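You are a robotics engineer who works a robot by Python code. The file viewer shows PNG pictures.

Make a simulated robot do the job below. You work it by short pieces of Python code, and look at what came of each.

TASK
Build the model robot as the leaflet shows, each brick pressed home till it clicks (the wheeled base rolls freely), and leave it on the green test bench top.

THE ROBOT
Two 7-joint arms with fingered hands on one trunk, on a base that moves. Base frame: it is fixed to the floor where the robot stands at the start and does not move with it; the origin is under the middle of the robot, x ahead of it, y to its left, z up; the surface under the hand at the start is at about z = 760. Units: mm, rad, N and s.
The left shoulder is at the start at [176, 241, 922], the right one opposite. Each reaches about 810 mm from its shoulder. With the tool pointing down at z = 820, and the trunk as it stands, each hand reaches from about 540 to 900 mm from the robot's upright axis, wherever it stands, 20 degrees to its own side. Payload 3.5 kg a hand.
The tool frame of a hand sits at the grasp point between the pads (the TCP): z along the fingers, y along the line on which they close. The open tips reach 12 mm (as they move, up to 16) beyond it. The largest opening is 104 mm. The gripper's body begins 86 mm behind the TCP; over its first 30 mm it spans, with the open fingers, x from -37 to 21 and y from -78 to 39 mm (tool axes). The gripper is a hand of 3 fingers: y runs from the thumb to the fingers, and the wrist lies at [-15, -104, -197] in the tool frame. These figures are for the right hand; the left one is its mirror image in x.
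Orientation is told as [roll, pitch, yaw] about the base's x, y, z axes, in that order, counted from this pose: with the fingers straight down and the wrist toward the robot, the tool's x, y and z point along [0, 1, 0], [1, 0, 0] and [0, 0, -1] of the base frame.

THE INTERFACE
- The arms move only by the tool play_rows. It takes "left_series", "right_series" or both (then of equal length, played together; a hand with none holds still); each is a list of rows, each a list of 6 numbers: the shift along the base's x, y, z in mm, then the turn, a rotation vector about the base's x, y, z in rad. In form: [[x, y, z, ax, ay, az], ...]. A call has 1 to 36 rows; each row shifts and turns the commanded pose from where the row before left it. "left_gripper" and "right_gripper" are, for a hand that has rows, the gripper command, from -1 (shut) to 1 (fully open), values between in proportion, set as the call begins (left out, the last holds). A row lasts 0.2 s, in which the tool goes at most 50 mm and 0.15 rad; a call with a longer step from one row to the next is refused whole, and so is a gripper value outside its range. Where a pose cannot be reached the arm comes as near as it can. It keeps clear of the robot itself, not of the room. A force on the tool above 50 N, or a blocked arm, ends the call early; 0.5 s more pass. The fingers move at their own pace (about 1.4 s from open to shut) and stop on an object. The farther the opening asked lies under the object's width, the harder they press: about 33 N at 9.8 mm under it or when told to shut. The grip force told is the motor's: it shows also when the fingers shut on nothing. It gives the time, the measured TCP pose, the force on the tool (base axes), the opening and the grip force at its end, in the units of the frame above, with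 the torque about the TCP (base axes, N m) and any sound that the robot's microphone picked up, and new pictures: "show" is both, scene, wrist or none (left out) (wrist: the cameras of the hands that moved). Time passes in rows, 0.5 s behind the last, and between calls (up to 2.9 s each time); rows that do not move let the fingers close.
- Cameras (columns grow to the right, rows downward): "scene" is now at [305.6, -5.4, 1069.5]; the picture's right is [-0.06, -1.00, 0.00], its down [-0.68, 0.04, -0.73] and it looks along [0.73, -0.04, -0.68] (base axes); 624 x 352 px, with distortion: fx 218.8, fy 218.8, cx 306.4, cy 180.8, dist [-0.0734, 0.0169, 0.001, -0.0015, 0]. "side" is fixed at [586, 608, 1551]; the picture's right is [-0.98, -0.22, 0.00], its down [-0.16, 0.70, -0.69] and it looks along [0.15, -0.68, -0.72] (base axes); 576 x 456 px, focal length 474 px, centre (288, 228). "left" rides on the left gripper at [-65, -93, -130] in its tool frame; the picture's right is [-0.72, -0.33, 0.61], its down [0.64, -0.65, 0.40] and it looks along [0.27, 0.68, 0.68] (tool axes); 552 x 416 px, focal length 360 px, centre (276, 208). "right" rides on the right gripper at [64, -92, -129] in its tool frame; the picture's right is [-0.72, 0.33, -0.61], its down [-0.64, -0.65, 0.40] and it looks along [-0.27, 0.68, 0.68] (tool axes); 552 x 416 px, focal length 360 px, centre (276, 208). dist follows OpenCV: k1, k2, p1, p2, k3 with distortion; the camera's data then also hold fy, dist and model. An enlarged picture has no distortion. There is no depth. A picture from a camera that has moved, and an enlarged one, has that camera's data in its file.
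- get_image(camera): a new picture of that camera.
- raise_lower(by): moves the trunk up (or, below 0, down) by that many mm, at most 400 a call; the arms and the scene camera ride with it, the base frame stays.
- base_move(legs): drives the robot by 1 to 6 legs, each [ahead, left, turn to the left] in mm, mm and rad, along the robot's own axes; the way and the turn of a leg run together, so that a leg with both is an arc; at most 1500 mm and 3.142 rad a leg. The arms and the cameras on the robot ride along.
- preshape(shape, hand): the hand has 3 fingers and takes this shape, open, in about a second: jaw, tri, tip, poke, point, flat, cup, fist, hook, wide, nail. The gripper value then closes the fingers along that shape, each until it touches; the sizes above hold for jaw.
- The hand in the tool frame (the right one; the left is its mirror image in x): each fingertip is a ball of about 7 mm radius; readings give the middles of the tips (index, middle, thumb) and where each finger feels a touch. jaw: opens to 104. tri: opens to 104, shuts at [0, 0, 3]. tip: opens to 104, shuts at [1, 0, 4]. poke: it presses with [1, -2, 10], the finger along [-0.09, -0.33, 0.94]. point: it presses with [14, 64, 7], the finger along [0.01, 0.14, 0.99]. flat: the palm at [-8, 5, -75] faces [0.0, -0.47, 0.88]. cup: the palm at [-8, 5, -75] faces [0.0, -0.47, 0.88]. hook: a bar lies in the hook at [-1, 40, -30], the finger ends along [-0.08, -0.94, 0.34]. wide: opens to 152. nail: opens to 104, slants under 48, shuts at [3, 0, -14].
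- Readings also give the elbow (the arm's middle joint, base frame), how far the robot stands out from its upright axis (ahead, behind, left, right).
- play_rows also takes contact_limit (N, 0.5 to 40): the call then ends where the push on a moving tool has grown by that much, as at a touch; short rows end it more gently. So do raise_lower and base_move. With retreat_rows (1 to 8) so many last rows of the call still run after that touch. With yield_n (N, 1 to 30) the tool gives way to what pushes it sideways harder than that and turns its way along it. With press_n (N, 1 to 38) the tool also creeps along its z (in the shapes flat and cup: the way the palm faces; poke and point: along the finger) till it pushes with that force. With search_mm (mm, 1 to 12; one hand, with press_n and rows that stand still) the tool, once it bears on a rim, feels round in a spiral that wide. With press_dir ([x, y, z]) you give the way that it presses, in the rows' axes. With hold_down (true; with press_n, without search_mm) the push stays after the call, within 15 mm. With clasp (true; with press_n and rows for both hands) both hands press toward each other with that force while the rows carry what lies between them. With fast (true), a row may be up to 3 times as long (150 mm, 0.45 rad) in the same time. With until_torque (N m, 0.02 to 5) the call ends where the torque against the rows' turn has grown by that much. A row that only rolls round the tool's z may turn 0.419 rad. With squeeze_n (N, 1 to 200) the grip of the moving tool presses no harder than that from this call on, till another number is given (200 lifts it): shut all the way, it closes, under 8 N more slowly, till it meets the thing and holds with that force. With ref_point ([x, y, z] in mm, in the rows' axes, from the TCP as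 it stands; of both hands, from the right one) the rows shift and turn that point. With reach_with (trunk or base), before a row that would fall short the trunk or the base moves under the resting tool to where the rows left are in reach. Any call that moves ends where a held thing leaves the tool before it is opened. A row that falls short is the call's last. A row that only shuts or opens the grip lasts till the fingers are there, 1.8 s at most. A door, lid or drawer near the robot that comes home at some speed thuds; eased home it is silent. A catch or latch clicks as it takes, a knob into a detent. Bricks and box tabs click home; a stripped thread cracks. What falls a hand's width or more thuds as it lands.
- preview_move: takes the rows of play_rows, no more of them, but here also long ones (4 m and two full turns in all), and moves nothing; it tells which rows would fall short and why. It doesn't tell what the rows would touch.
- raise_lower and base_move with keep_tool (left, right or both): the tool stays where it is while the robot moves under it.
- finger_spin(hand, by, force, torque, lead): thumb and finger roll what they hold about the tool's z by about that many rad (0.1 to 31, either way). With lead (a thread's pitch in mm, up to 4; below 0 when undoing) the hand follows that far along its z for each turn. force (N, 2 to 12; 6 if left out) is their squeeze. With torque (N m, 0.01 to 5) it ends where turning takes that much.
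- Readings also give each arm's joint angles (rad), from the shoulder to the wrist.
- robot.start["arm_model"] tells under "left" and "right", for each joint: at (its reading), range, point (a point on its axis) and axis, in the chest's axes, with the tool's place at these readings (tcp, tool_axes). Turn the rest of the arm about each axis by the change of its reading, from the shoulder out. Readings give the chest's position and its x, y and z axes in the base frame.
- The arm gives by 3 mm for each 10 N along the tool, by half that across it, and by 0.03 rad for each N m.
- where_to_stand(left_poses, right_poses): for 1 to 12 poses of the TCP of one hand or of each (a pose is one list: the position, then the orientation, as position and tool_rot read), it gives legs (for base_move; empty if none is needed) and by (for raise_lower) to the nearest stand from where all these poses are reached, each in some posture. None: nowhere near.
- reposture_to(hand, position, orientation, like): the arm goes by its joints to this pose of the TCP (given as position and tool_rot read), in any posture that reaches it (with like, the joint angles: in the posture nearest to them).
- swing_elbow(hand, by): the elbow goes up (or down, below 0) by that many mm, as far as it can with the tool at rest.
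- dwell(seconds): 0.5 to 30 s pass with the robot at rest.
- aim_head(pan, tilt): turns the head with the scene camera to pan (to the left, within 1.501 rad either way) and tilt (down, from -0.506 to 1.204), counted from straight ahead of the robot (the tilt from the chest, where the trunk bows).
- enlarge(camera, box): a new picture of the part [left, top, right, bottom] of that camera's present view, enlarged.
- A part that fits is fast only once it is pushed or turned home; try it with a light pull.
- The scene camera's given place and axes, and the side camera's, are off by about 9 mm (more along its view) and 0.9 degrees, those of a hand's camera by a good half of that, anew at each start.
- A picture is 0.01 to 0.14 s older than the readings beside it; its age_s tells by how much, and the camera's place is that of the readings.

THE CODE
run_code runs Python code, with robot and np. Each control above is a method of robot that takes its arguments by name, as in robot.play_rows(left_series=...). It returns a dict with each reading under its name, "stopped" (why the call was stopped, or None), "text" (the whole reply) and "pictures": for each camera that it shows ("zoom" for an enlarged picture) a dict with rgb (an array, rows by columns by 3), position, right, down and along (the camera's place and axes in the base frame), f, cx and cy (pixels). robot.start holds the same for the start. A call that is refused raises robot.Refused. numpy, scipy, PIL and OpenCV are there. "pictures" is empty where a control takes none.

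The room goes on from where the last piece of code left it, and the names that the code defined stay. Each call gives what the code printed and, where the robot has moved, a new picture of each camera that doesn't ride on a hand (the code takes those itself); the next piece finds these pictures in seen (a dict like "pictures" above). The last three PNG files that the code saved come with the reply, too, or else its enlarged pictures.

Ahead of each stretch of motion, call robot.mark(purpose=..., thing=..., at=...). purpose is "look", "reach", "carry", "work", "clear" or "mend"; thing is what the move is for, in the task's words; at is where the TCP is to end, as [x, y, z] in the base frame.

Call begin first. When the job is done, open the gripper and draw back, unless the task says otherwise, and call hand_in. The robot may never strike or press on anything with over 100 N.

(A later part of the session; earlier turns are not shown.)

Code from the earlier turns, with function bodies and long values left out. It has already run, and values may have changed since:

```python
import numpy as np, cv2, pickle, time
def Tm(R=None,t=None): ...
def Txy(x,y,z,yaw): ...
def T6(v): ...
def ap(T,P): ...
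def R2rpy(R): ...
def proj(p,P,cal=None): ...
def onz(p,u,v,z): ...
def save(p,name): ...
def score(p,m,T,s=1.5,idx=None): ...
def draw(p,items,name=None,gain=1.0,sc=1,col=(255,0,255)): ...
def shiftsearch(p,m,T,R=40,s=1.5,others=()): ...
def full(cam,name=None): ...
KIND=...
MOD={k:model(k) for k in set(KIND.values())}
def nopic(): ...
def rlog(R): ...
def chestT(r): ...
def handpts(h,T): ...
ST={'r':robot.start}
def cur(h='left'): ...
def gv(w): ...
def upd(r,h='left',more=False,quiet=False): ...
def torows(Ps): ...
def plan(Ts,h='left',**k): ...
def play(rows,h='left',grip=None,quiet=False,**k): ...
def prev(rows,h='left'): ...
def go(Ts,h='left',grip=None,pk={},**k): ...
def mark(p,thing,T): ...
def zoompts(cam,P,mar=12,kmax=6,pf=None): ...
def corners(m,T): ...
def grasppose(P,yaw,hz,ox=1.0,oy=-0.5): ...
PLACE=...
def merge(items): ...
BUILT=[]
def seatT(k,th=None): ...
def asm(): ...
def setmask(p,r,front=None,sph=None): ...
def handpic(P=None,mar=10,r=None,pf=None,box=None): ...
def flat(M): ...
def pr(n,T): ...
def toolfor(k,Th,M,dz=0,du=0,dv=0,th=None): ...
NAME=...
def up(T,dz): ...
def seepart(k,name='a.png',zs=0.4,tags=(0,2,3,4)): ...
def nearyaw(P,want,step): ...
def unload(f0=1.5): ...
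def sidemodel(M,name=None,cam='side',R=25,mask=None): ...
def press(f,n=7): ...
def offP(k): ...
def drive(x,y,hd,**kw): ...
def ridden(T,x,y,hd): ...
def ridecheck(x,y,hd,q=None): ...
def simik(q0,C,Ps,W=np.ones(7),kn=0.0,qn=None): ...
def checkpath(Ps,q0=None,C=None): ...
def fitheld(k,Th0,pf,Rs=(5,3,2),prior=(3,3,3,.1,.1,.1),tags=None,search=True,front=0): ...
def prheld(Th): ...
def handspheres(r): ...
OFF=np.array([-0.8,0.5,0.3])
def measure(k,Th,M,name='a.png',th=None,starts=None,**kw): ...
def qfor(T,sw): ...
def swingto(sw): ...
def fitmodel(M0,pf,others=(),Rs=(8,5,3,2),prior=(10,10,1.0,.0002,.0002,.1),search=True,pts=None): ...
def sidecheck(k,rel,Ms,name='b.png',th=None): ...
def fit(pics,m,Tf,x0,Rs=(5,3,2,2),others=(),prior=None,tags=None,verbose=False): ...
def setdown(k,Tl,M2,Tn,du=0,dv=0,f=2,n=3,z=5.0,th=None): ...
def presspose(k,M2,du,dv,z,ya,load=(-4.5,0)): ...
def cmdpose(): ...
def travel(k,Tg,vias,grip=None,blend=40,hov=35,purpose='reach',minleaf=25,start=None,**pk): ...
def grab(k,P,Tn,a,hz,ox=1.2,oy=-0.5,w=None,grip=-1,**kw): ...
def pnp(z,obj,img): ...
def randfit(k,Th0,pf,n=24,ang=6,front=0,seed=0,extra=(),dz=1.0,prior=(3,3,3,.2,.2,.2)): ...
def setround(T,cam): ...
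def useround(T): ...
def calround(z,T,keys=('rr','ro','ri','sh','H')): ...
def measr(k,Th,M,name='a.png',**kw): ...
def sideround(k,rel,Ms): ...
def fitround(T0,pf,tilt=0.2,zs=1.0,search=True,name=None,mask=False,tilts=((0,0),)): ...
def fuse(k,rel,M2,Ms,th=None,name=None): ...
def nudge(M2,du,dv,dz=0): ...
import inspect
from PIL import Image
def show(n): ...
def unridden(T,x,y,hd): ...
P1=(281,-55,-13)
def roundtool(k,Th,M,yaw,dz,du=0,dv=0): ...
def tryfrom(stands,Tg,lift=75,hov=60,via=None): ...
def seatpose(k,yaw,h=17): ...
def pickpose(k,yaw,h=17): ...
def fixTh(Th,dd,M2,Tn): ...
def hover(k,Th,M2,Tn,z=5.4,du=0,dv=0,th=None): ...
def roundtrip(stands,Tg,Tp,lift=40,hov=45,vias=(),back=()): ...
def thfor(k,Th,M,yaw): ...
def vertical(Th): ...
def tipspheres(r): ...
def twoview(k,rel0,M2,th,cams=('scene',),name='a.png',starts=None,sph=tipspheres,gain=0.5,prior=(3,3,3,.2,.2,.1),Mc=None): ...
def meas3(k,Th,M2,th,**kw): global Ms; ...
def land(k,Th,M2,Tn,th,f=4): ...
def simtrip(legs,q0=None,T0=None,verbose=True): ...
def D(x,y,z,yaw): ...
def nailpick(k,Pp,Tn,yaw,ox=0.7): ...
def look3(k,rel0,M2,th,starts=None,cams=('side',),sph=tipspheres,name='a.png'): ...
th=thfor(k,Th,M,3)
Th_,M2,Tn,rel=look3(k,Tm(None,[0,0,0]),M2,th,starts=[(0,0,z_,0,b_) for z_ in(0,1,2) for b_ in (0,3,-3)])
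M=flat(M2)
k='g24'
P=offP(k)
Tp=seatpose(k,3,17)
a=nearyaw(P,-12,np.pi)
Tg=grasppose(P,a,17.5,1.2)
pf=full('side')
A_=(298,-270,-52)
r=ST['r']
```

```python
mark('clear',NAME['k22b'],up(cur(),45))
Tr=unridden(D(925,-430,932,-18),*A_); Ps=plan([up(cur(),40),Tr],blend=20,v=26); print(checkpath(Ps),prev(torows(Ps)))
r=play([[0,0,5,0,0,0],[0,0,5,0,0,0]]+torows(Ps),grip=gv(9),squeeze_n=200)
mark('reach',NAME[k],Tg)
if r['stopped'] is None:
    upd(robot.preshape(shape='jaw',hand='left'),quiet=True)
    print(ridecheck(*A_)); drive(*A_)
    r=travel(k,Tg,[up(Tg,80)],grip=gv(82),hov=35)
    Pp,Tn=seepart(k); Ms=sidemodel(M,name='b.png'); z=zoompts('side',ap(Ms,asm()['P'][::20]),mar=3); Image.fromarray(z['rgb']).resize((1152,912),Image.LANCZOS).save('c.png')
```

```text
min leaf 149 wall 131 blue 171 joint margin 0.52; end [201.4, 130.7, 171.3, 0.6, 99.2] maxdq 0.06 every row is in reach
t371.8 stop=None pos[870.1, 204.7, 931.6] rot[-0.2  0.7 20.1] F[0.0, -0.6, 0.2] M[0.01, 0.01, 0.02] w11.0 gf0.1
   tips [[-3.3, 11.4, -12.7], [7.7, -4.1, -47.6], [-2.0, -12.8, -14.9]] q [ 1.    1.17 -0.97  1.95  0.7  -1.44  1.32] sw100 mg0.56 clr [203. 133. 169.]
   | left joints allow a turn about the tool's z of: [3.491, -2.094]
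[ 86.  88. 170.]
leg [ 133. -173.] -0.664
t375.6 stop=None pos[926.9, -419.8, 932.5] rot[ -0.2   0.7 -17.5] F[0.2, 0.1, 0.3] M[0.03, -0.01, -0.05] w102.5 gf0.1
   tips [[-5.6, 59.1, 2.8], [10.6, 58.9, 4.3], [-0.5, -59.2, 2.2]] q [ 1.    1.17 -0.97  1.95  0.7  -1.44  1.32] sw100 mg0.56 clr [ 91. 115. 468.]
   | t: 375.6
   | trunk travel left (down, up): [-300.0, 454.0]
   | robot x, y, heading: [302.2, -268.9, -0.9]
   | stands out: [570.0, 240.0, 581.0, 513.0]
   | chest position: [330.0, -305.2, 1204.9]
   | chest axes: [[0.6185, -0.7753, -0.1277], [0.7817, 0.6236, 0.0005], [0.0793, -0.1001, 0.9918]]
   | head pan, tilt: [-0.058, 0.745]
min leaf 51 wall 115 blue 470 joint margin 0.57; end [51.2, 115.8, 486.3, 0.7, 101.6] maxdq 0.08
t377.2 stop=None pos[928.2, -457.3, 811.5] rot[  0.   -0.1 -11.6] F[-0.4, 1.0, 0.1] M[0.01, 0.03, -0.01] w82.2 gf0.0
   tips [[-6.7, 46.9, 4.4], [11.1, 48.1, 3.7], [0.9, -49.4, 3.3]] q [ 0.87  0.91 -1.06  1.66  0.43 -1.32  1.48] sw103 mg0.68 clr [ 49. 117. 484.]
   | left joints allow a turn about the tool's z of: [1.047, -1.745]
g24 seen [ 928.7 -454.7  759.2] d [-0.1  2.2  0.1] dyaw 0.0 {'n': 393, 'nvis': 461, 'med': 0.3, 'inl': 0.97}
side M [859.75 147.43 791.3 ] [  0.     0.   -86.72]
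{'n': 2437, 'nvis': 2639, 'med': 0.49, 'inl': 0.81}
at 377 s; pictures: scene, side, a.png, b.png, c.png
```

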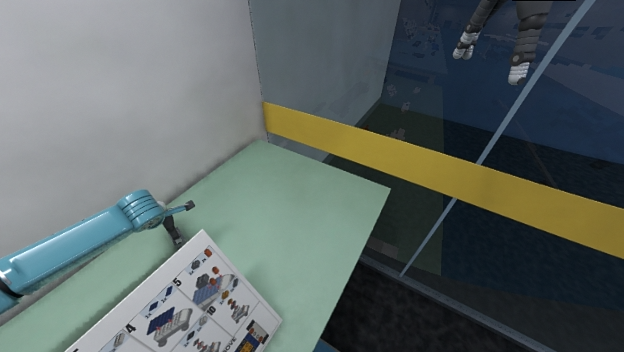

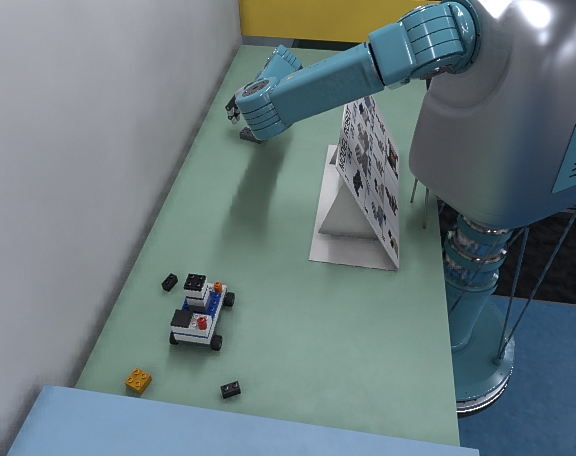

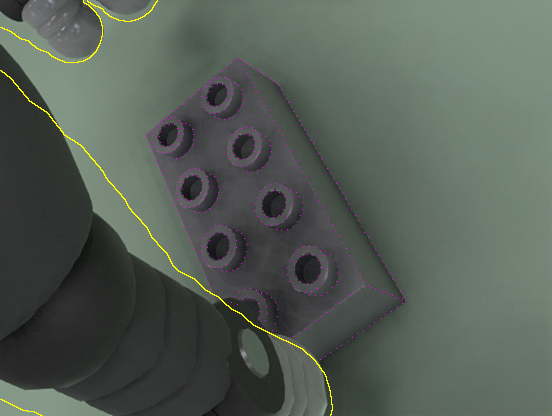

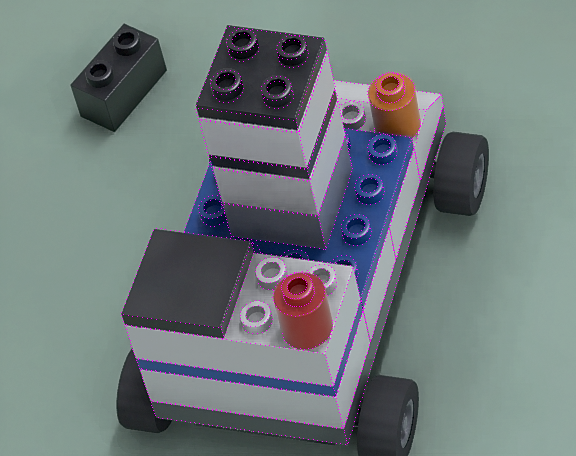

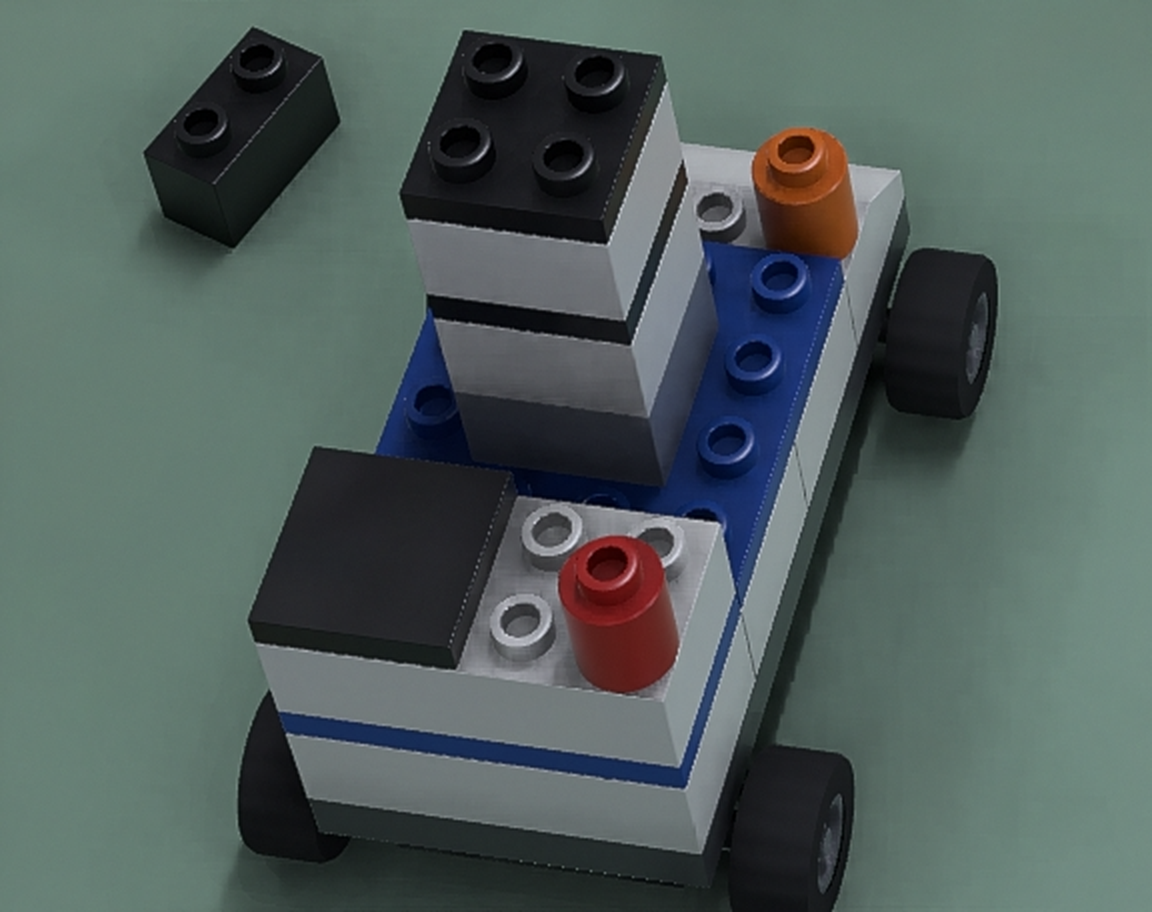

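```python
M=Tm(None,OFF)@Ms
a=nearyaw(Pp,-12,np.pi); Th=grab(k,Pp,Tn,a,17.0,1.5,squeeze_n=200)
pf=handpic(); Th,z1,i1=fitheld(k,Th,pf); prheld(Th); print(i1)
th=thfor(k,Th,M,3); Tg=toolfor(k,Th,M,11,th=th); print(th,Tg[:3,3],np.degrees(R2rpy(Tg[:3,:3])))
B_=(275,-58,-13); Tr=unridden(up(Tg,35)@Tm(None,[0,12,0]),*B_); Ps=plan([up(cur(),70),Tr],blend=35,v=38); rows=torows(Ps); print(Tr[:3,3],checkpath(Ps),prev(rows))
q=simik(ST['r']['left_joint angles'],chestT(ST['r']),Ps)[-1]; rc=ridecheck(*B_,q=q); print(rc)
if rc.min()>40 and prev(rows).startswith('every') and i1['inl']>0.85:
    mark('carry',NAME[k],toolfor(k,Th,M,0,th=th)); r=play(rows)
    if r['stopped'] is None and r['left_grip_width']>45:
        drive(*B_); go([up(Tg,16),Tg],blend=12,v=20)
        Th,M2,Tn,rel=meas3(k,Th,M,th)
```

```text
t379.6 stop=None pos[929.9, -457.0, 776.4] rot[  0.   -0.1 -11.6] F[1.2, 0.3, -0.1] M[-0.01, -0.01, -0.01] w62.2 gf24.0
   tips [[-6.7, 37.5, 4.1], [11.0, 38.0, 3.2], [0.4, -39.4, 3.0]] q [ 0.84  0.87 -1.11  1.56  0.39 -1.23  1.51] sw101 mg0.77 clr [ 42. 114. 485.]
   | left_mean force: [0.19, 0.2, 0.0]
   | left_touch: [[-5.9, 32.5, 4.1], -, [0.2, -31.5, 3.4]]
   | left joints allow a turn about the tool's z of: [0.873, -1.571]
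held: tool xyz [ 2.34 -0.41 16.2 ] yaw 0.42 tilt about tool x -0.05, tool y 0.05
{'n': 322, 'nvis': 374, 'med': 0.230448817199011, 'inl': 0.9658385093167702}
1.5707963267948966 [859.49564054 145.63775522 914.80563802] [-0.04949459  0.05179226  2.86415318]
[ 895.90662397 -481.26622999  949.79479067] min leaf 45 wall 114 blue 485 joint margin 0.59; end [88.5, 155.3, 494.3, 0.6, 103.8] maxdq 0.10 every row is in reach
[ 82. 107. 219.]
t381.7 stop=None pos[895.7, -479.1, 947.7] rot[  0.1   0.  -35.5] F[-0.2, 0.6, 0.1] M[-0.03, -0.04, -0.01] w50.5 gf33.0
   tips [[-6.1, 37.3, 3.3], [11.2, 36.9, 4.2], [0.1, -34.7, 3.0]] q [ 1.08  1.06 -0.99  1.93  0.75 -1.37  1.07] sw104 mg0.58 clr [ 88. 156. 493.]
   | left_touch: [[-6.0, 33.0, 4.4], [11.6, 32.9, 4.2], [0.3, -30.9, 3.3]]
   | left joints allow a turn about the tool's z of: [2.618, -2.443]
leg [-138.  167.] 0.673
t384.2 stop=None pos[872.5, 144.7, 949.0] rot[0.1 0.1 2.9] F[-0.4, 0.6, 0.9] M[0.0, 0.01, 0.03] w50.2 gf33.4
   tips [[-6.1, 37.3, 3.3], [11.2, 36.9, 4.2], [0.1, -34.7, 3.0]] q [ 1.08  1.06 -0.99  1.93  0.75 -1.37  1.07] sw104 mg0.58 clr [164. 133. 219.]
   | t: 384.2
   | left_touch: [[-5.6, 32.8, 4.2], [11.4, 32.7, 3.6], [0.3, -30.7, 2.7]]
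   | trunk travel left (down, up): [-300.0, 454.0]
   | robot x, y, heading: [273.7, -57.2, -0.23]
   | stands out: [601.0, 240.0, 566.0, 513.0]
   | chest position: [319.8, -67.3, 1206.5]
   | chest axes: [[0.9656, -0.2268, -0.1269], [0.2286, 0.9735, -0.0003], [0.1236, -0.0287, 0.9919]]
   | head pan, tilt: [-0.058, 0.745]
t385.4 stop=None pos[859.0, 147.6, 913.4] rot[0.1 0.1 2.9] F[0.2, -0.5, -0.4] M[0.05, 0.03, -0.02] w50.2 gf32.9
   tips [[-6.1, 37.3, 3.3], [11.2, 36.9, 4.2], [0.1, -34.7, 3.0]] q [ 1.    1.08 -1.01  1.96  0.68 -1.31  1.13] sw102 mg0.56 clr [149. 146. 209.]
   | left_touch: [[-5.9, 33.3, 3.4], [11.3, 32.9, 3.8], [0.1, -30.4, 3.4]]
   | left joints allow a turn about the tool's z of: [3.491, -2.269]
held: tool xyz [ 2.45  1.18 16.06] yaw 0.33 tilt about tool x -0.41, tool y 0.47
M [857.51 147.25 791.76] [-0.000e+00  1.000e-02 -8.666e+01]
fits {'n': 324, 'nvis': 359, 'med': 0.26, 'inl': 0.99} {'n': 2316, 'nvis': 2488, 'med': 0.43, 'inl': 0.86}
part rel. seat (u,v,z) [-2.39  2.35 10.23] [ 0.33  0.55 -0.18]
fused: depth change -0.31 miss 0.09 -> [-2.27  2.17 10.46] side fits 0.84 0.96 279
at 385 s; pictures: scene, side, a.png
```

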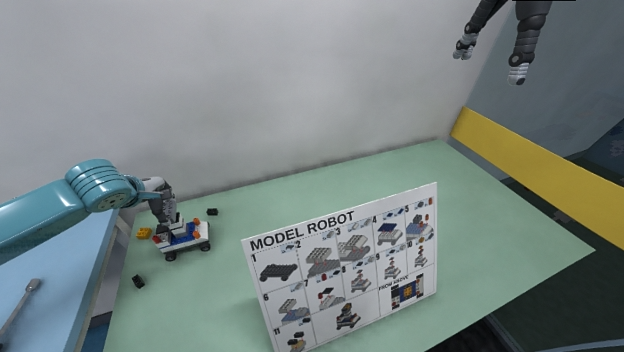

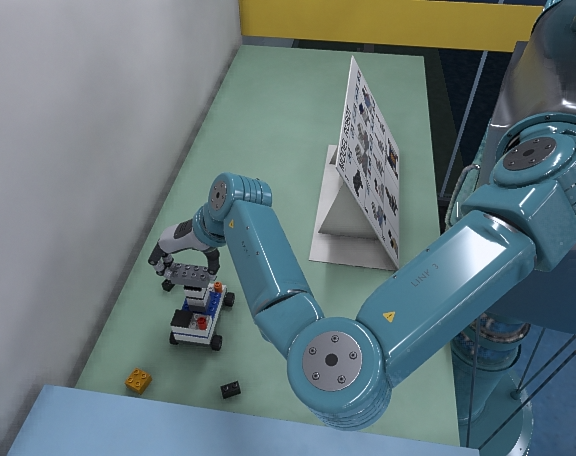

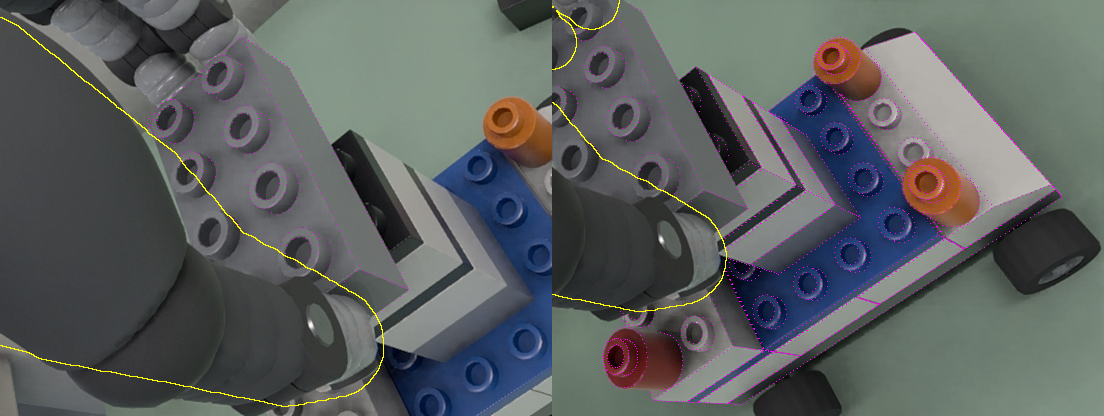

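```python
hover(k,Th,M2,Tn,6.2,du=0.15,th=th); Th,M2,Tn,rel=meas3(k,Th,M2,th)
def topcheck(k,Th,M2,th,parts):
    """the held part against only the topmost parts, in the hand camera and the side camera"""
    A=merge([(MOD[KIND[p]],seatT(p)) for p in parts]); pf=handpic(); T=pf['tool']@Th; m=MOD[KIND[k]]
    z=handpic(ap(M2,A['P'][::10]),mar=14,pf=pf); setmask(z,ST['r'])
    x,info=fit([z],A,lambda v:M2@Txy(*v),np.zeros(4),Rs=(4,3,2),prior=[3,3,0.05,.02],others=[(m,T)]); print('top parts vs whole (hand)',x[:3].round(2),np.degrees(x[3]).round(2),round(info['inl'],2),info['n'])
    z=zoompts('side',ap(Ms,asm()['P'][::20]),mar=3)
    x,info=fit([z],A,lambda v:Ms@Txy(*v),np.zeros(4),Rs=(4,3,2),prior=[3,3,0.05,.02],others=[(m,Ms@np.linalg.inv(M2)@T)]); print('top parts vs whole (side)',x[:3].round(2),np.degrees(x[3]).round(2),round(info['inl'],2),info['n'])
topcheck(k,Th,M2,th,['w22b','k22b','k22a'])
```

```text
t386.3 stop=None pos[856.9, 143.9, 909.3] rot[-0.5  0.2  2.8] F[-0.7, 1.2, -0.2] M[-0.01, -0.02, -0.04] w50.0 gf32.7
   tips [[-6.1, 37.3, 3.3], [11.2, 36.9, 4.2], [-1.5, -35.5, 2.7]] q [ 0.98  1.07 -1.01  1.96  0.67 -1.3   1.14] sw102 mg0.56 clr [146. 148. 207.]
   | left_touch: [[-6.6, 32.9, 4.1], [11.2, 32.9, 4.9], [-0.8, -30.2, 2.6]]
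   | left joints allow a turn about the tool's z of: [3.491, -2.269]
held: tool xyz [ 1.66  0.76 15.95] yaw 1.84 tilt about tool x -0.37, tool y -0.01
M [857.61 147.24 791.43] [-0.000e+00  1.000e-02 -8.674e+01]
fits {'n': 324, 'nvis': 364, 'med': 0.25, 'inl': 0.98} {'n': 2199, 'nvis': 2373, 'med': 0.43, 'inl': 0.87}
part rel. seat (u,v,z) [ 1.29 -0.37  6.9 ] [ 0.15 -0.41  1.39]
fused: depth change 0.05 miss 0.06 -> [ 1.27 -0.34  6.86] side fits 0.84 0.97 292
top parts vs whole (hand) [ 0.02  0.33 -0.01] -0.11 0.9 194
top parts vs whole (side) [0.75 0.34 0.  ] -0.24 0.83 240
at 386 s; pictures: scene, side, a.png
```

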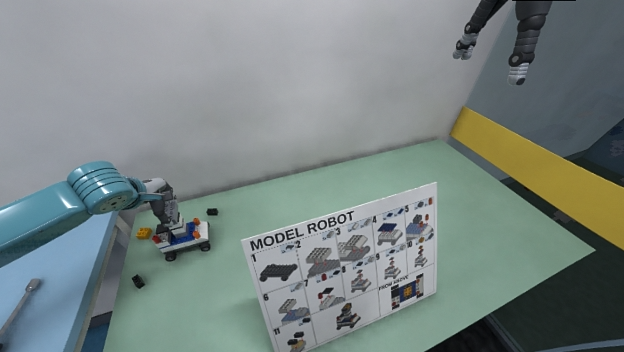

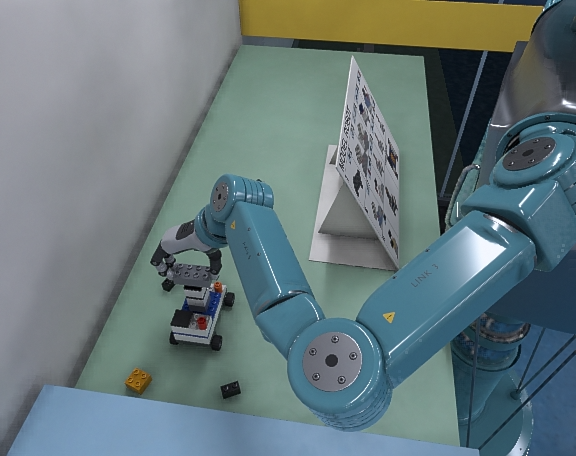

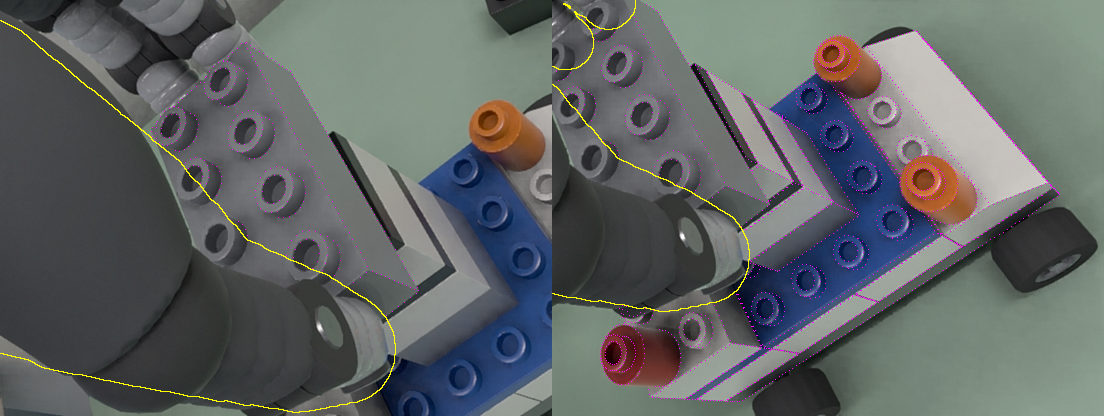

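```python
Tg=toolfor(k,Th,M2,5.6,du=0.25,dv=0.25,th=th); d=np.r_[(Tg-Tn)[:3,3],0,0,rlog(Tg[:3,:3]@Tn[:3,:3].T)[2]]; print(d.round(3))
play([d*np.array([1,1,0.3,1,1,1]),[0,0,d[2]*0.7,0,0,0]]); Th,M2,Tn,rel=meas3(k,Th,M2,th)
e=rel[:2,3]-[0.2,0.25]
if np.linalg.norm(e)<0.8 and abs(np.arctan2(rel[1,0],rel[0,0]))<0.012:
    mark('work',NAME[k],toolfor(k,Th,M2,0,th=th))
    play([nudge(M2,-0.8*e[0],-0.8*e[1],0)]+[[0]*6]*4,press_n=4,press_dir=[0,0,-1]); Th,M2,Tn,rel=meas3(k,Th,M2,th)
```

```text
[ 0.539  0.958 -1.267  0.     0.    -0.024]
t386.8 stop=None pos[858.1, 144.1, 909.6] rot[-0.9  0.3  1.8] F[-0.2, -0.2, -0.3] M[0.04, 0.02, -0.01] w50.0 gf33.5
   tips [[-6.4, 36.9, 3.5], [11.2, 36.9, 4.2], [0.5, -35.1, 3.3]] q [ 0.98  1.08 -1.01  1.95  0.69 -1.27  1.12] sw101 mg0.56 clr [148. 147. 208.]
   | left_touch: [[-5.9, 32.9, 3.7], [10.3, 33.4, 4.6], [0.0, -31.0, 3.6]]
   | left joints allow a turn about the tool's z of: [3.316, -2.269]
held: tool xyz [ 2.06  0.84 15.99] yaw 1.20 tilt about tool x -0.31, tool y -0.09
M [858.76 147.   791.5 ] [ -0.     0.   -86.87]
fits {'n': 325, 'nvis': 364, 'med': 0.25, 'inl': 0.99} {'n': 2225, 'nvis': 2382, 'med': 0.35, 'inl': 0.86}
part rel. seat (u,v,z) [0.73 0.05 5.83] [-0.08 -0.98 -0.17]
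fused: depth change -0.09 miss 0.08 -> [ 0.76 -0.    5.9 ] side fits 0.84 0.97 301
t388.0 stop=None pos[857.5, 144.2, 907.9] rot[-0.9  0.2  1.8] F[0.0, 0.1, 4.5] M[0.03, 0.0, 0.01] w49.9 gf33.3
   tips [[-6.4, 36.9, 3.5], [11.4, 35.6, 3.7], [0.5, -35.1, 3.3]] q [ 0.97  1.08 -1.01  1.95  0.68 -1.27  1.12] sw101 mg0.57 clr [148. 146. 207.]
   | left_mean force: [-1.34, -0.16, 2.95]
   | left_touch: [[-5.2, 33.4, 4.8], [11.1, 32.4, 4.6], [0.1, -30.9, 3.4]]
   | left joints allow a turn about the tool's z of: [3.316, -2.269]
held: tool xyz [ 2.18  0.5  15.62] yaw 1.22 tilt about tool x -0.23, tool y 0.64
M [858.03 146.9  792.72] [ -0.     0.   -86.75]
fits {'n': 332, 'nvis': 363, 'med': 0.25, 'inl': 0.98} {'n': 2217, 'nvis': 2376, 'med': 0.4, 'inl': 0.87}
part rel. seat (u,v,z) [0.35 0.03 3.68] [-0.01 -0.26 -0.28]
fused: depth change 0.06 miss 0.18 -> [0.32 0.07 3.64] side fits 0.85 0.97 328
at 388 s; pictures: scene, side, a.png
```

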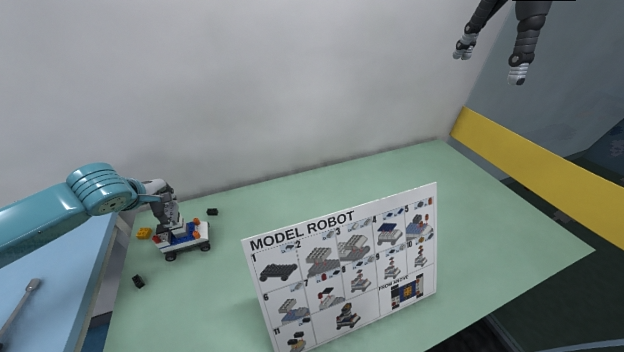

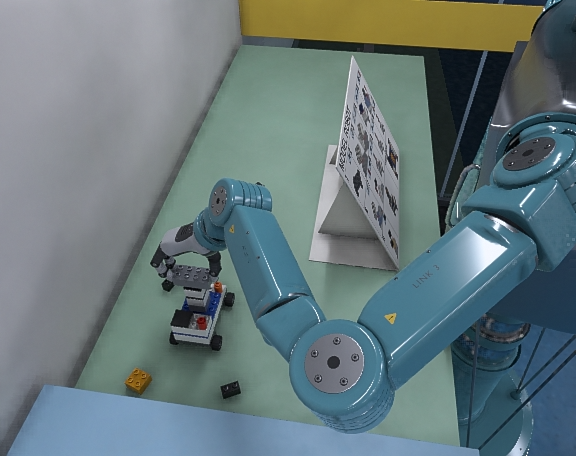

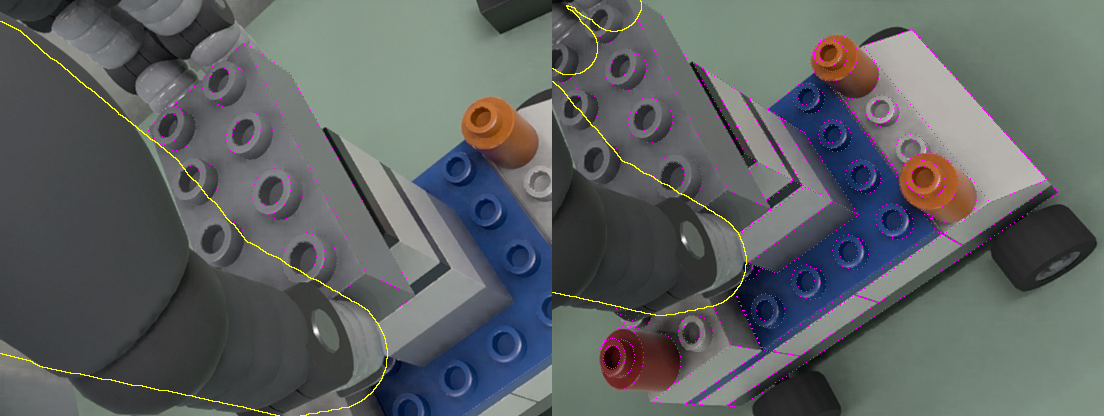

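```python
r=press(22,8); Th,M2,Tn,rel=meas3(k,Tm(None,[0,0,-2])@Th,M2,th,starts=[(0,0,0),(1.5,0,0),(-1.5,0,0),(0,3,0),(0,-3,0)])
```

```text
t389.8 stop=None pos[859.4, 144.3, 902.2] rot[-1.  -0.2  1.8] F[-4.1, -1.0, 20.3] M[0.03, 0.16, 0.05] w49.9 gf33.3
   tips [[-6.4, 36.9, 3.5], [11.4, 35.6, 3.7], [-0.1, -35.3, 3.0]] q [ 0.96  1.08 -1.01  1.94  0.66 -1.25  1.12] sw101 mg0.58 clr [147. 146. 206.]
   | left_mean force: [-3.18, -0.23, 16.95]
   | left_touch: [[-6.1, 32.2, 3.7], [10.6, 32.1, 4.7], [-0.1, -32.3, 3.2]]
   | left joints allow a turn about the tool's z of: [3.316, -2.269]
   | heard: click
held: tool xyz [ 2.27 -0.06 14.68] yaw 0.87 tilt about tool x 0.18, tool y 1.56
M [858.34 146.57 792.06] [-0.000e+00  1.000e-02 -8.675e+01]
fits {'n': 242, 'nvis': 272, 'med': 0.24, 'inl': 0.99} {'n': 2177, 'nvis': 2327, 'med': 0.43, 'inl': 0.86}
part rel. seat (u,v,z) [ 0.2   0.44 -0.03] [ 0.07  0.51 -0.6 ]
fused: depth change -0.32 miss 0.05 -> [0.31 0.27 0.21] side fits 0.85 0.99 337
at 390 s; pictures: scene, side, a.png
```

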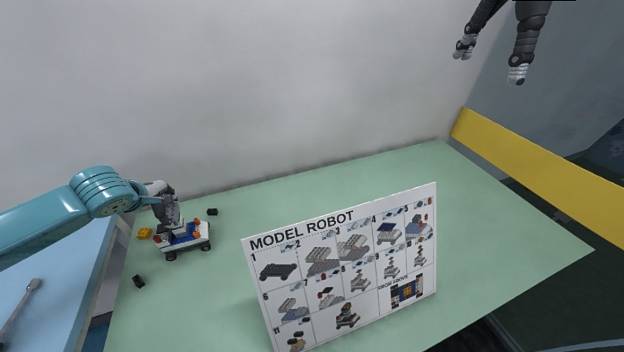

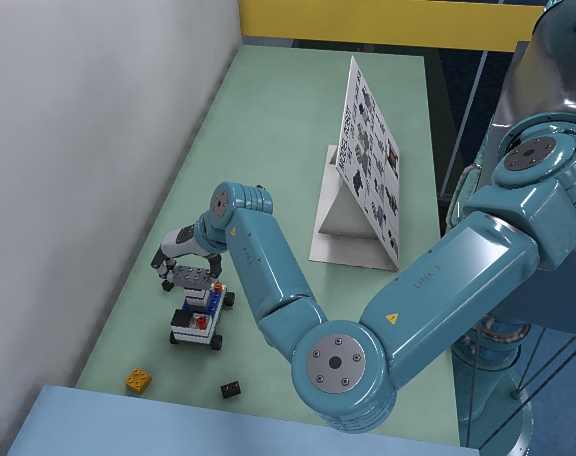

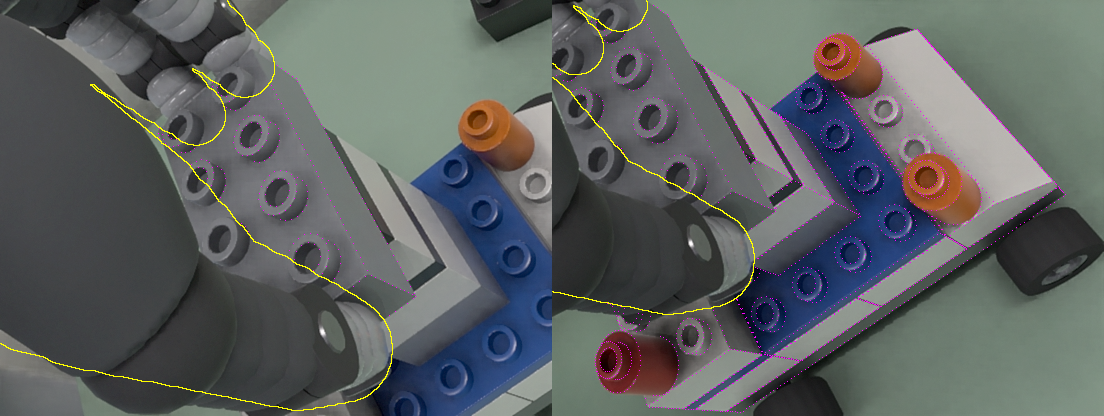

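```python
BUILT.append('g24'); M=flat(M2)
k='y22'; P=offP(k); a=nearyaw(P,-14,np.pi/2); Tg=grasppose(P,a,16.5,1.5); Tp=seatpose('y22',-87,16)
Pa=offP('k12a'); Pb=offP('k12b'); print(np.degrees(Pa[3]),np.degrees(Pb[3]))
Ta=grasppose(Pa,nearyaw(Pa,-105,np.pi),16,-0.5); Tb=grasppose(Pb,nearyaw(Pb,32,np.pi),16,-0.5); Tpa=seatpose('k12a',-87,16); Tpb=seatpose('k12b',-87,16)
simtrip([[40,D(905,250,930,-8),up(Tg,90),Tg],[130,up(Tp,35),Tp],[40,D(940,95,950,-100),up(Ta,80),Ta],[170,up(Tpa,35),Tpa],[40,D(790,230,950,0),up(Tb,80),Tb],[170,up(Tpb,35),Tpb]])
```

```text
75.22177792196086 32.32229397126528
   arm to [928. 292. 776.] min leaf 148 wall 69 blue 26 joint margin 0.55; end [315.0, 68.8, 25.9, 1.1, 91.5] maxdq 0.21
   arm to [858. 147. 922.] min leaf 244 wall 69 blue 29 joint margin 0.66; end [245.7, 138.0, 182.8, 0.7, 107.0] maxdq 0.15
   arm to [957.  79. 775.] min leaf 168 wall 50 blue 44 joint margin -51.31; end [324.8, 562.9, 336.3, -51.3, 7.1] maxdq 41.92
   arm to [882. 148. 922.] min leaf 317 wall 598 blue 336 joint margin -51.93; end [324.8, 619.3, 336.3, -51.9, 96.3] maxdq 0.58
   arm to [765. 275. 775.] min leaf 286 wall 542 blue 109 joint margin -53.35; end [324.8, 619.3, 336.3, -35.4, 138.5] maxdq 24.99
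   arm to [834. 145. 922.] min leaf 167 wall 448 blue 69 joint margin -150.66; end [324.8, 619.3, 336.3, -149.7, 65.7] maxdq 70.94
   q [   3.49   18.54 -102.38    5.49   19.96   65.72 -152.65]
at 390 s; pictures: none, as the robot has not moved
```

```python
mark('clear',NAME['g24'],up(cur(),40)); unload(); play([[0]*6]*2,grip=gv(78),quiet=True)
play(torows(plan([up(cur(),38)],v=20,ease=2)),quiet=True)
mark('reach',NAME[k],Tg)
r=travel(k,Tg,[D(912,262,925,-9),up(Tg,85)],grip=gv(47),hov=35)
Pp,Tn=seepart(k); Ms=sidemodel(M,name='b.png')
```

```text
t390.7 stop=None pos[858.2, 145.0, 903.7] rot[-0.9  0.2  1.8] F[-0.8, 1.0, 3.7] M[0.02, 0.0, 0.02] w49.7 gf32.7
   tips [[-6.4, 36.9, 3.5], [11.4, 35.6, 3.7], [0.0, -36.2, 3.3]] q [ 0.96  1.07 -1.01  1.94  0.67 -1.26  1.12] sw102 mg0.57 clr [149. 146. 205.]
   | left_touch: [[-5.9, 32.0, 3.6], [10.6, 32.5, 3.8], [-0.2, -31.7, 3.4]]
   | left joints allow a turn about the tool's z of: [3.316, -2.269]
min leaf 166 wall 68 blue 30 joint margin 0.56; end [320.3, 67.9, 29.9, 1.2, 92.2] maxdq 0.19
t395.3 stop=None pos[927.9, 292.7, 809.9] rot[  0.3   0.  -14.3] F[-0.5, -0.7, -0.8] M[-0.02, 0.0, -0.02] w46.0 gf0.0
   tips [[-6.1, 29.8, 4.1], [11.3, 31.4, 4.4], [0.0, -31.0, 2.6]] q [ 0.87  1.09 -1.    1.22  1.24 -0.63  0.08] sw92 mg1.19 clr [320.  68.  30.]
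   | left joints allow a turn about the tool's z of: [0.0, -2.094]
y22 seen [927.3 293.  759.1] d [-1.5 -0.2 -0. ] dyaw 0.3 {'n': 215, 'nvis': 225, 'med': 0.4, 'inl': 0.95}
side M [860.04 146.78 791.3 ] [  0.     0.   -87.03]
{'n': 2011, 'nvis': 2854, 'med': 0.59, 'inl': 0.79}
at 395 s; pictures: scene, side, a.png, b.png
```

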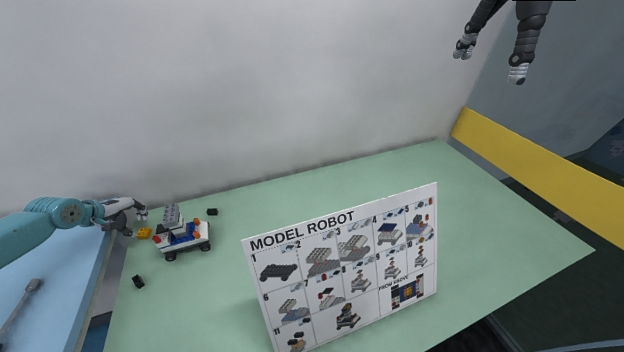

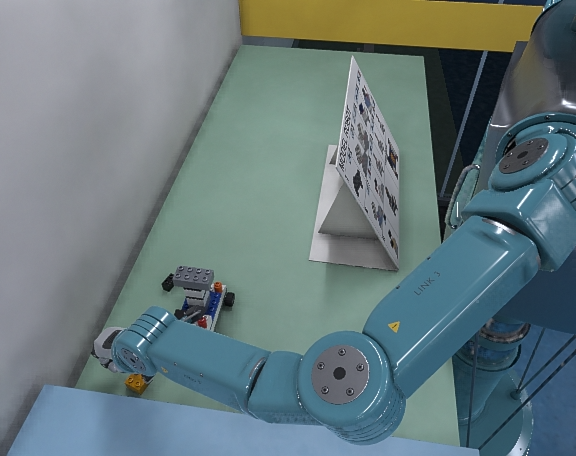

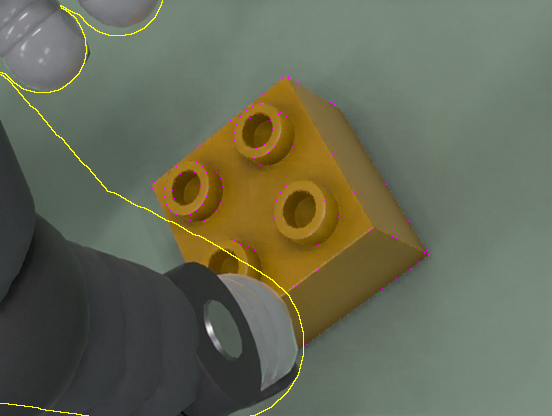

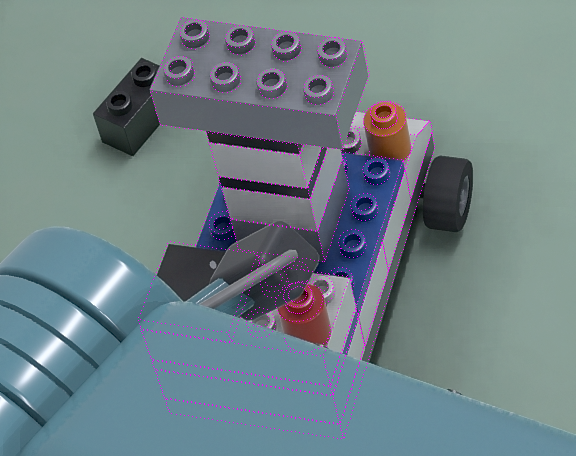

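```python
M=Txy(858.3,146.8,791.6,np.radians(-86.8))
a=nearyaw(Pp,-14,np.pi/2); Th=grab(k,Pp,Tn,a,17.0,1.8,squeeze_n=12)
pf=handpic(); Th,z1,i1=fitheld(k,Th,pf); prheld(Th); print(i1)
th=thfor(k,Th,M,-87); Tg=toolfor(k,Th,M,11,th=th); print(th,np.degrees(R2rpy(Tg[:3,:3])))
Ps=plan([up(cur(),135),up(Tg,32),Tg],blend=30); print(checkpath(Ps),prev(torows(Ps)))
if prev(torows(Ps)).startswith('every') and i1['inl']>0.8:
    mark('carry',NAME[k],toolfor(k,Th,M,0,th=th)); r=play(torows(Ps))
    Th,M2,Tn,rel=measure(k,Th,M,th=th,name='b.png')
    Mh=sidemodel(M,cam='scene'); Th,M2,Tn,rel=look3(k,rel,M2,th,cams=('scene',),sph=handspheres)
```

```text
t398.0 stop=None pos[926.7, 292.7, 777.6] rot[ -0.3  -0.1 -14. ] F[0.1, -0.8, 0.4] M[-0.01, -0.01, -0.01] w27.7 gf12.1
   tips [[-5.9, 20.5, 3.7], [11.5, 21.2, 4.5], [0.2, -20.8, 3.2]] q [ 0.84  1.03 -1.01  1.13  1.26 -0.57  0.03] sw92 mg1.09 clr [316.  69.  26.]
   | left_mean force: [-0.04, 0.26, 0.27]
   | left_touch: [[-5.6, 15.7, 3.8], [11.5, 14.5, 4.1], [0.4, -16.5, 3.3]]
   | left joints allow a turn about the tool's z of: [0.0, 0.0]
held: tool xyz [ 1.32 -0.42 17.38] yaw 0.78 tilt about tool x 1.61, tool y 0.58
{'n': 180, 'nvis': 182, 'med': 0.34177135021677896, 'inl': 0.9611111111111111}
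0 [ -0.58178275  -1.60863906 -87.58444357]
min leaf 245 wall 69 blue 28 joint margin 0.64; end [245.7, 134.6, 188.2, 0.7, 108.5] maxdq 0.16 every row is in reach
t401.7 stop=None pos[858.0, 146.5, 935.6] rot[ -0.3  -1.5 -87.5] F[0.4, 0.0, -0.6] M[0.02, 0.01, -0.03] w27.8 gf11.7
   tips [[-5.9, 20.5, 3.7], [10.9, 19.8, 2.5], [0.2, -20.8, 3.2]] q [ 1.11  0.99 -0.9   1.34  1.83 -1.33 -1.11] sw108 mg0.68 clr [246. 136. 188.]
   | left_touch: [[-5.8, 14.9, 3.6], [11.8, 14.7, 2.4], [-0.6, -16.6, 2.3]]
   | left joints allow a turn about the tool's z of: [1.92, -3.84]
held: tool xyz [ 1.21 -0.83 17.03] yaw 0.45 tilt about tool x 0.98, tool y 0.89
M [858.17 147.86 792.65] [-1.000e-02  1.000e-02 -8.659e+01]
fits {'n': 181, 'nvis': 184, 'med': 0.32, 'inl': 0.91} {'n': 1921, 'nvis': 2222, 'med': 0.46, 'inl': 0.8}
part rel. seat (u,v,z) [ 1.25  1.18 11.3 ] [ 0.65 -0.56 -0.45]
side M [859.07 147.47 791.6 ] [  0.     0.   -86.71]
{'n': 2892, 'nvis': 3196, 'med': 0.41, 'inl': 0.88}
M [858.16 147.87 792.71] [-1.000e-02  1.000e-02 -8.658e+01]
scene model fit 0.89 2774
  s7.86 inl0.91 n341 [ 0.95  0.98 11.85] [ 0.65 -0.91 -0.52]
held: tool xyz [ 0.99 -1.13 16.43] yaw 0.39 tilt about tool x 0.62, tool y 0.90
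at 402 s; pictures: scene, side, b.png, a.png
```

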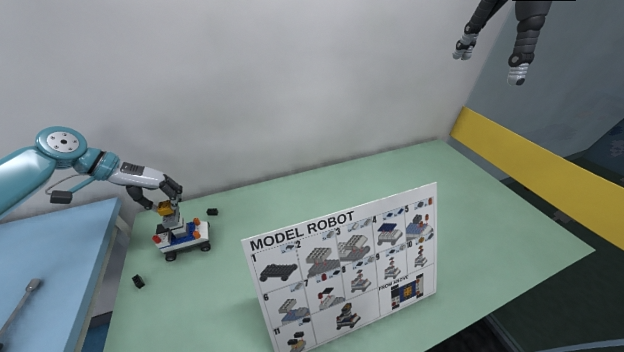

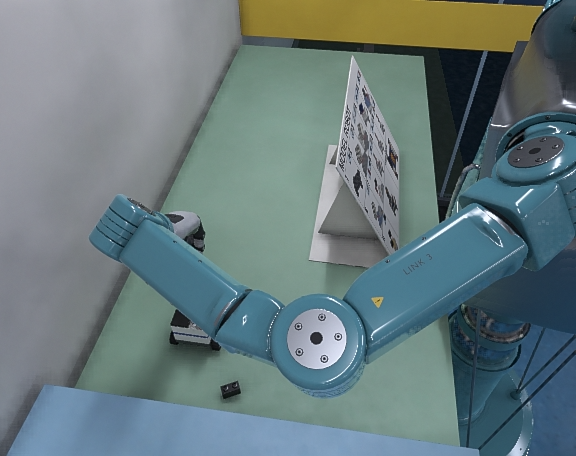

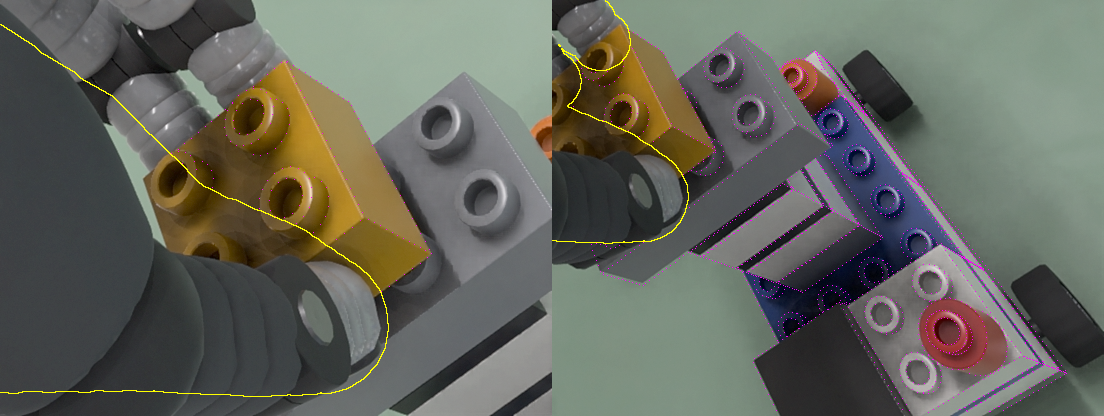

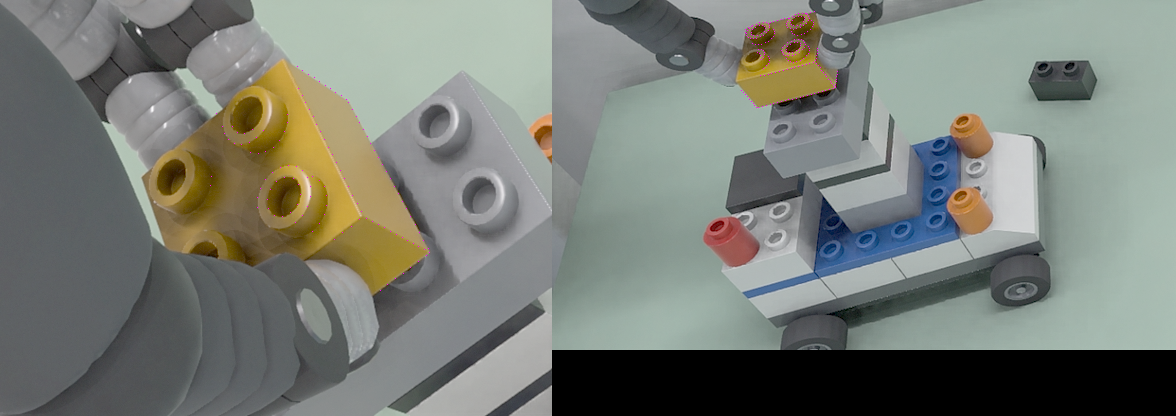

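```python
def look4(k,rel0,M2,th,parts=('g24',),cams=('scene',),starts=None,sph=handspheres,name='a.png',gain=0.6):
    m=MOD[KIND[k]]; A=asm(); At=merge([(MOD[KIND[p]],seatT(p)) for p in parts]); pf=handpic()
    place=lambda Mx: Mx@Tm(None,PLACE[k])@rel0@Txy(0,0,0,th)
    M2=fitmodel(M2,pf,[(m,place(M2))])[0]
    zh=handpic(np.vstack([corners(m,place(M2)),ap(M2,At['P'][::10])]),mar=8,pf=pf); setmask(zh,ST['r'],sph=sph(ST['r'])+[(np.array([8,-34,-100.]),23),(np.array([6,-36,-72.]),17)])
    x,info=fit([zh],At,lambda v:M2@Txy(*v),np.zeros(4),Rs=(6,4,3,2),prior=[3,3,0.1,.02],others=[(m,place(M2)),(A,M2)]); M3=M2@Txy(*x); print('hand top',x[:3].round(2),np.degrees(x[3]).round(2),round(info['inl'],2),info['n']); pics=[zh]
    for cam in cams:
        Mx=M2; z=zoompts(cam,np.vstack([ap(Mx,A['P'][::20]),corners(m,place(Mx))]),mar=3); z['tool']=pf['tool']; hp,hr=handpts('left',np.eye(4)); setmask(z,ST['r'],sph=handspheres(ST['r'])+list(zip(hp,hr)))
        d,s=shiftsearch(z,A,Mx,R=15); c=ap(Mx,A['P'][::20]).mean(0); Mx=Mx.copy(); Mx[:3,3]+=onz(z,*(proj(z,c)+d),c[2])-c
        x,i1=fit([z],A,lambda v:Mx@Txy(v[0],v[1],0,v[2]),np.zeros(3),Rs=(6,3,2),others=[(m,place(Mx))]); Mx=Mx@Txy(x[0],x[1],0,x[2]); setmask(z,ST['r'],sph=sph(ST['r']))
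        x,i2=fit([z],At,lambda v:Mx@Txy(v[0],v[1],0,v[2]),np.zeros(3),Rs=(3,2),prior=[1,1,.01],others=[(m,place(Mx)),(A,Mx)]); Mx=Mx@Txy(x[0],x[1],0,x[2]); print(cam,'top',x[:2].round(2),round(i1['inl'],2),round(i2['inl'],2),i2['n'])
        z['T']=M3@np.linalg.inv(Mx)@z['T']; setmask(z,ST['r'],sph=sph(ST['r'])); pics.append(z)
    S=M3@Tm(None,PLACE[k]); res=[]
    for st in (starts or [(0,0,0,0,0)]):
        T1=S@Tm(None,st[:3])@rel0@T6(np.radians([0,0,0,st[3],st[4],0]))@Txy(0,0,0,th)
        x,info=fit(pics,m,lambda v:T1@T6(v),np.zeros(6),Rs=(8,5,3,2),prior=(3,3,3,.2,.2,.1),others=[(A,M3)]); T=T1@T6(x)
        res.append((sum(score(p,m,T,1.0) for p in pics)*(info['n']*info['inl']/150)**0.3,T,info))
    res.sort(key=lambda t:-t[0]); s,T,info=res[0]; rel=np.linalg.inv(S)@T@Txy(0,0,0,-th); pr('REL s%.2f inl%.2f n%d'%(s,info['inl'],info['n']),rel); pr('M',M3)
    Th=np.linalg.inv(pf['tool'])@T; prheld(Th)
    if name:
        ims=[draw(p,[(m,T),(At,M3)],gain=gain) for p in pics]; H=max(i.shape[0] for i in ims); save(np.hstack([np.pad(i,((0,H-i.shape[0]),(0,0),(0,0))) for i in ims]),name)
    return Th,M3,pf['tool'],rel
Th,M2,Tn,rel=look4(k,rel,M2,th)
```

```text
hand top [ 0.41  0.16 -0.02] -1.07 0.92 49
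scene top [0.23 0.15] 0.89 0.95 242
REL s7.84 inl0.92 n346 [ 0.68  0.87 11.63] [ 0.58 -0.89  0.38]
M [858.34 147.46 792.67] [-1.000e-02  1.000e-02 -8.766e+01]
held: tool xyz [ 1.03 -0.96 16.68] yaw 0.22 tilt about tool x 0.64, tool y 0.82
at 402 s; pictures: a.png
```

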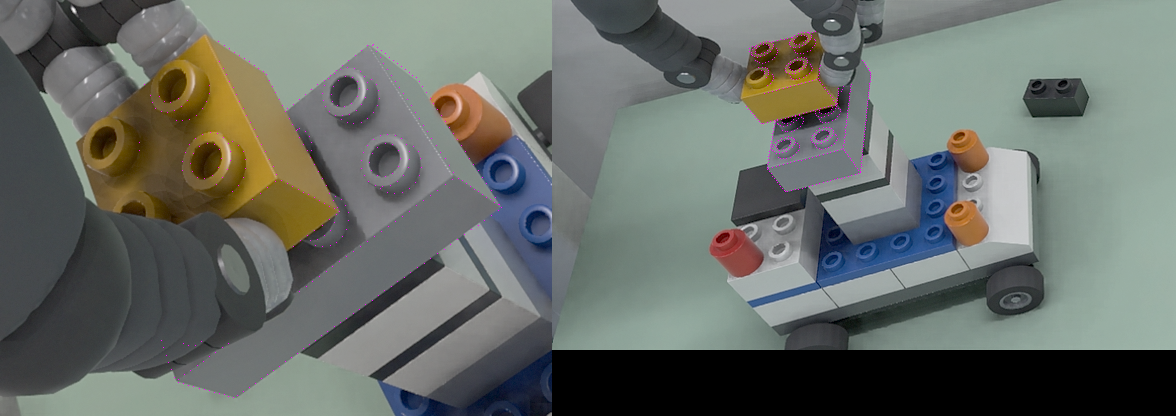

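```python
s_=inspect.getsource(look4).replace("others=[(m,place(M2)),(A,M2)]","others=[(m,place(M2))]").replace("others=[(m,place(Mx)),(A,Mx)]","others=[(m,place(Mx))]")
open('lib9.py','w').write(s_); exec(compile(s_,'lib9.py','exec'))
Th,M2,Tn,rel=look4(k,rel,flat(M2),th)
```

```text
hand top [ 0.4   0.34 -0.04] -0.63 0.79 247
scene top [0.24 0.2 ] 0.89 0.97 282
REL s7.87 inl0.92 n345 [ 0.71  0.68 11.72] [ 0.61 -0.89 -0.02]
M [858.55 147.48 792.58] [-1.000e-02  1.000e-02 -8.722e+01]
held: tool xyz [ 1.05 -0.94 16.69] yaw 0.25 tilt about tool x 0.64, tool y 0.85
at 402 s; pictures: a.png
```

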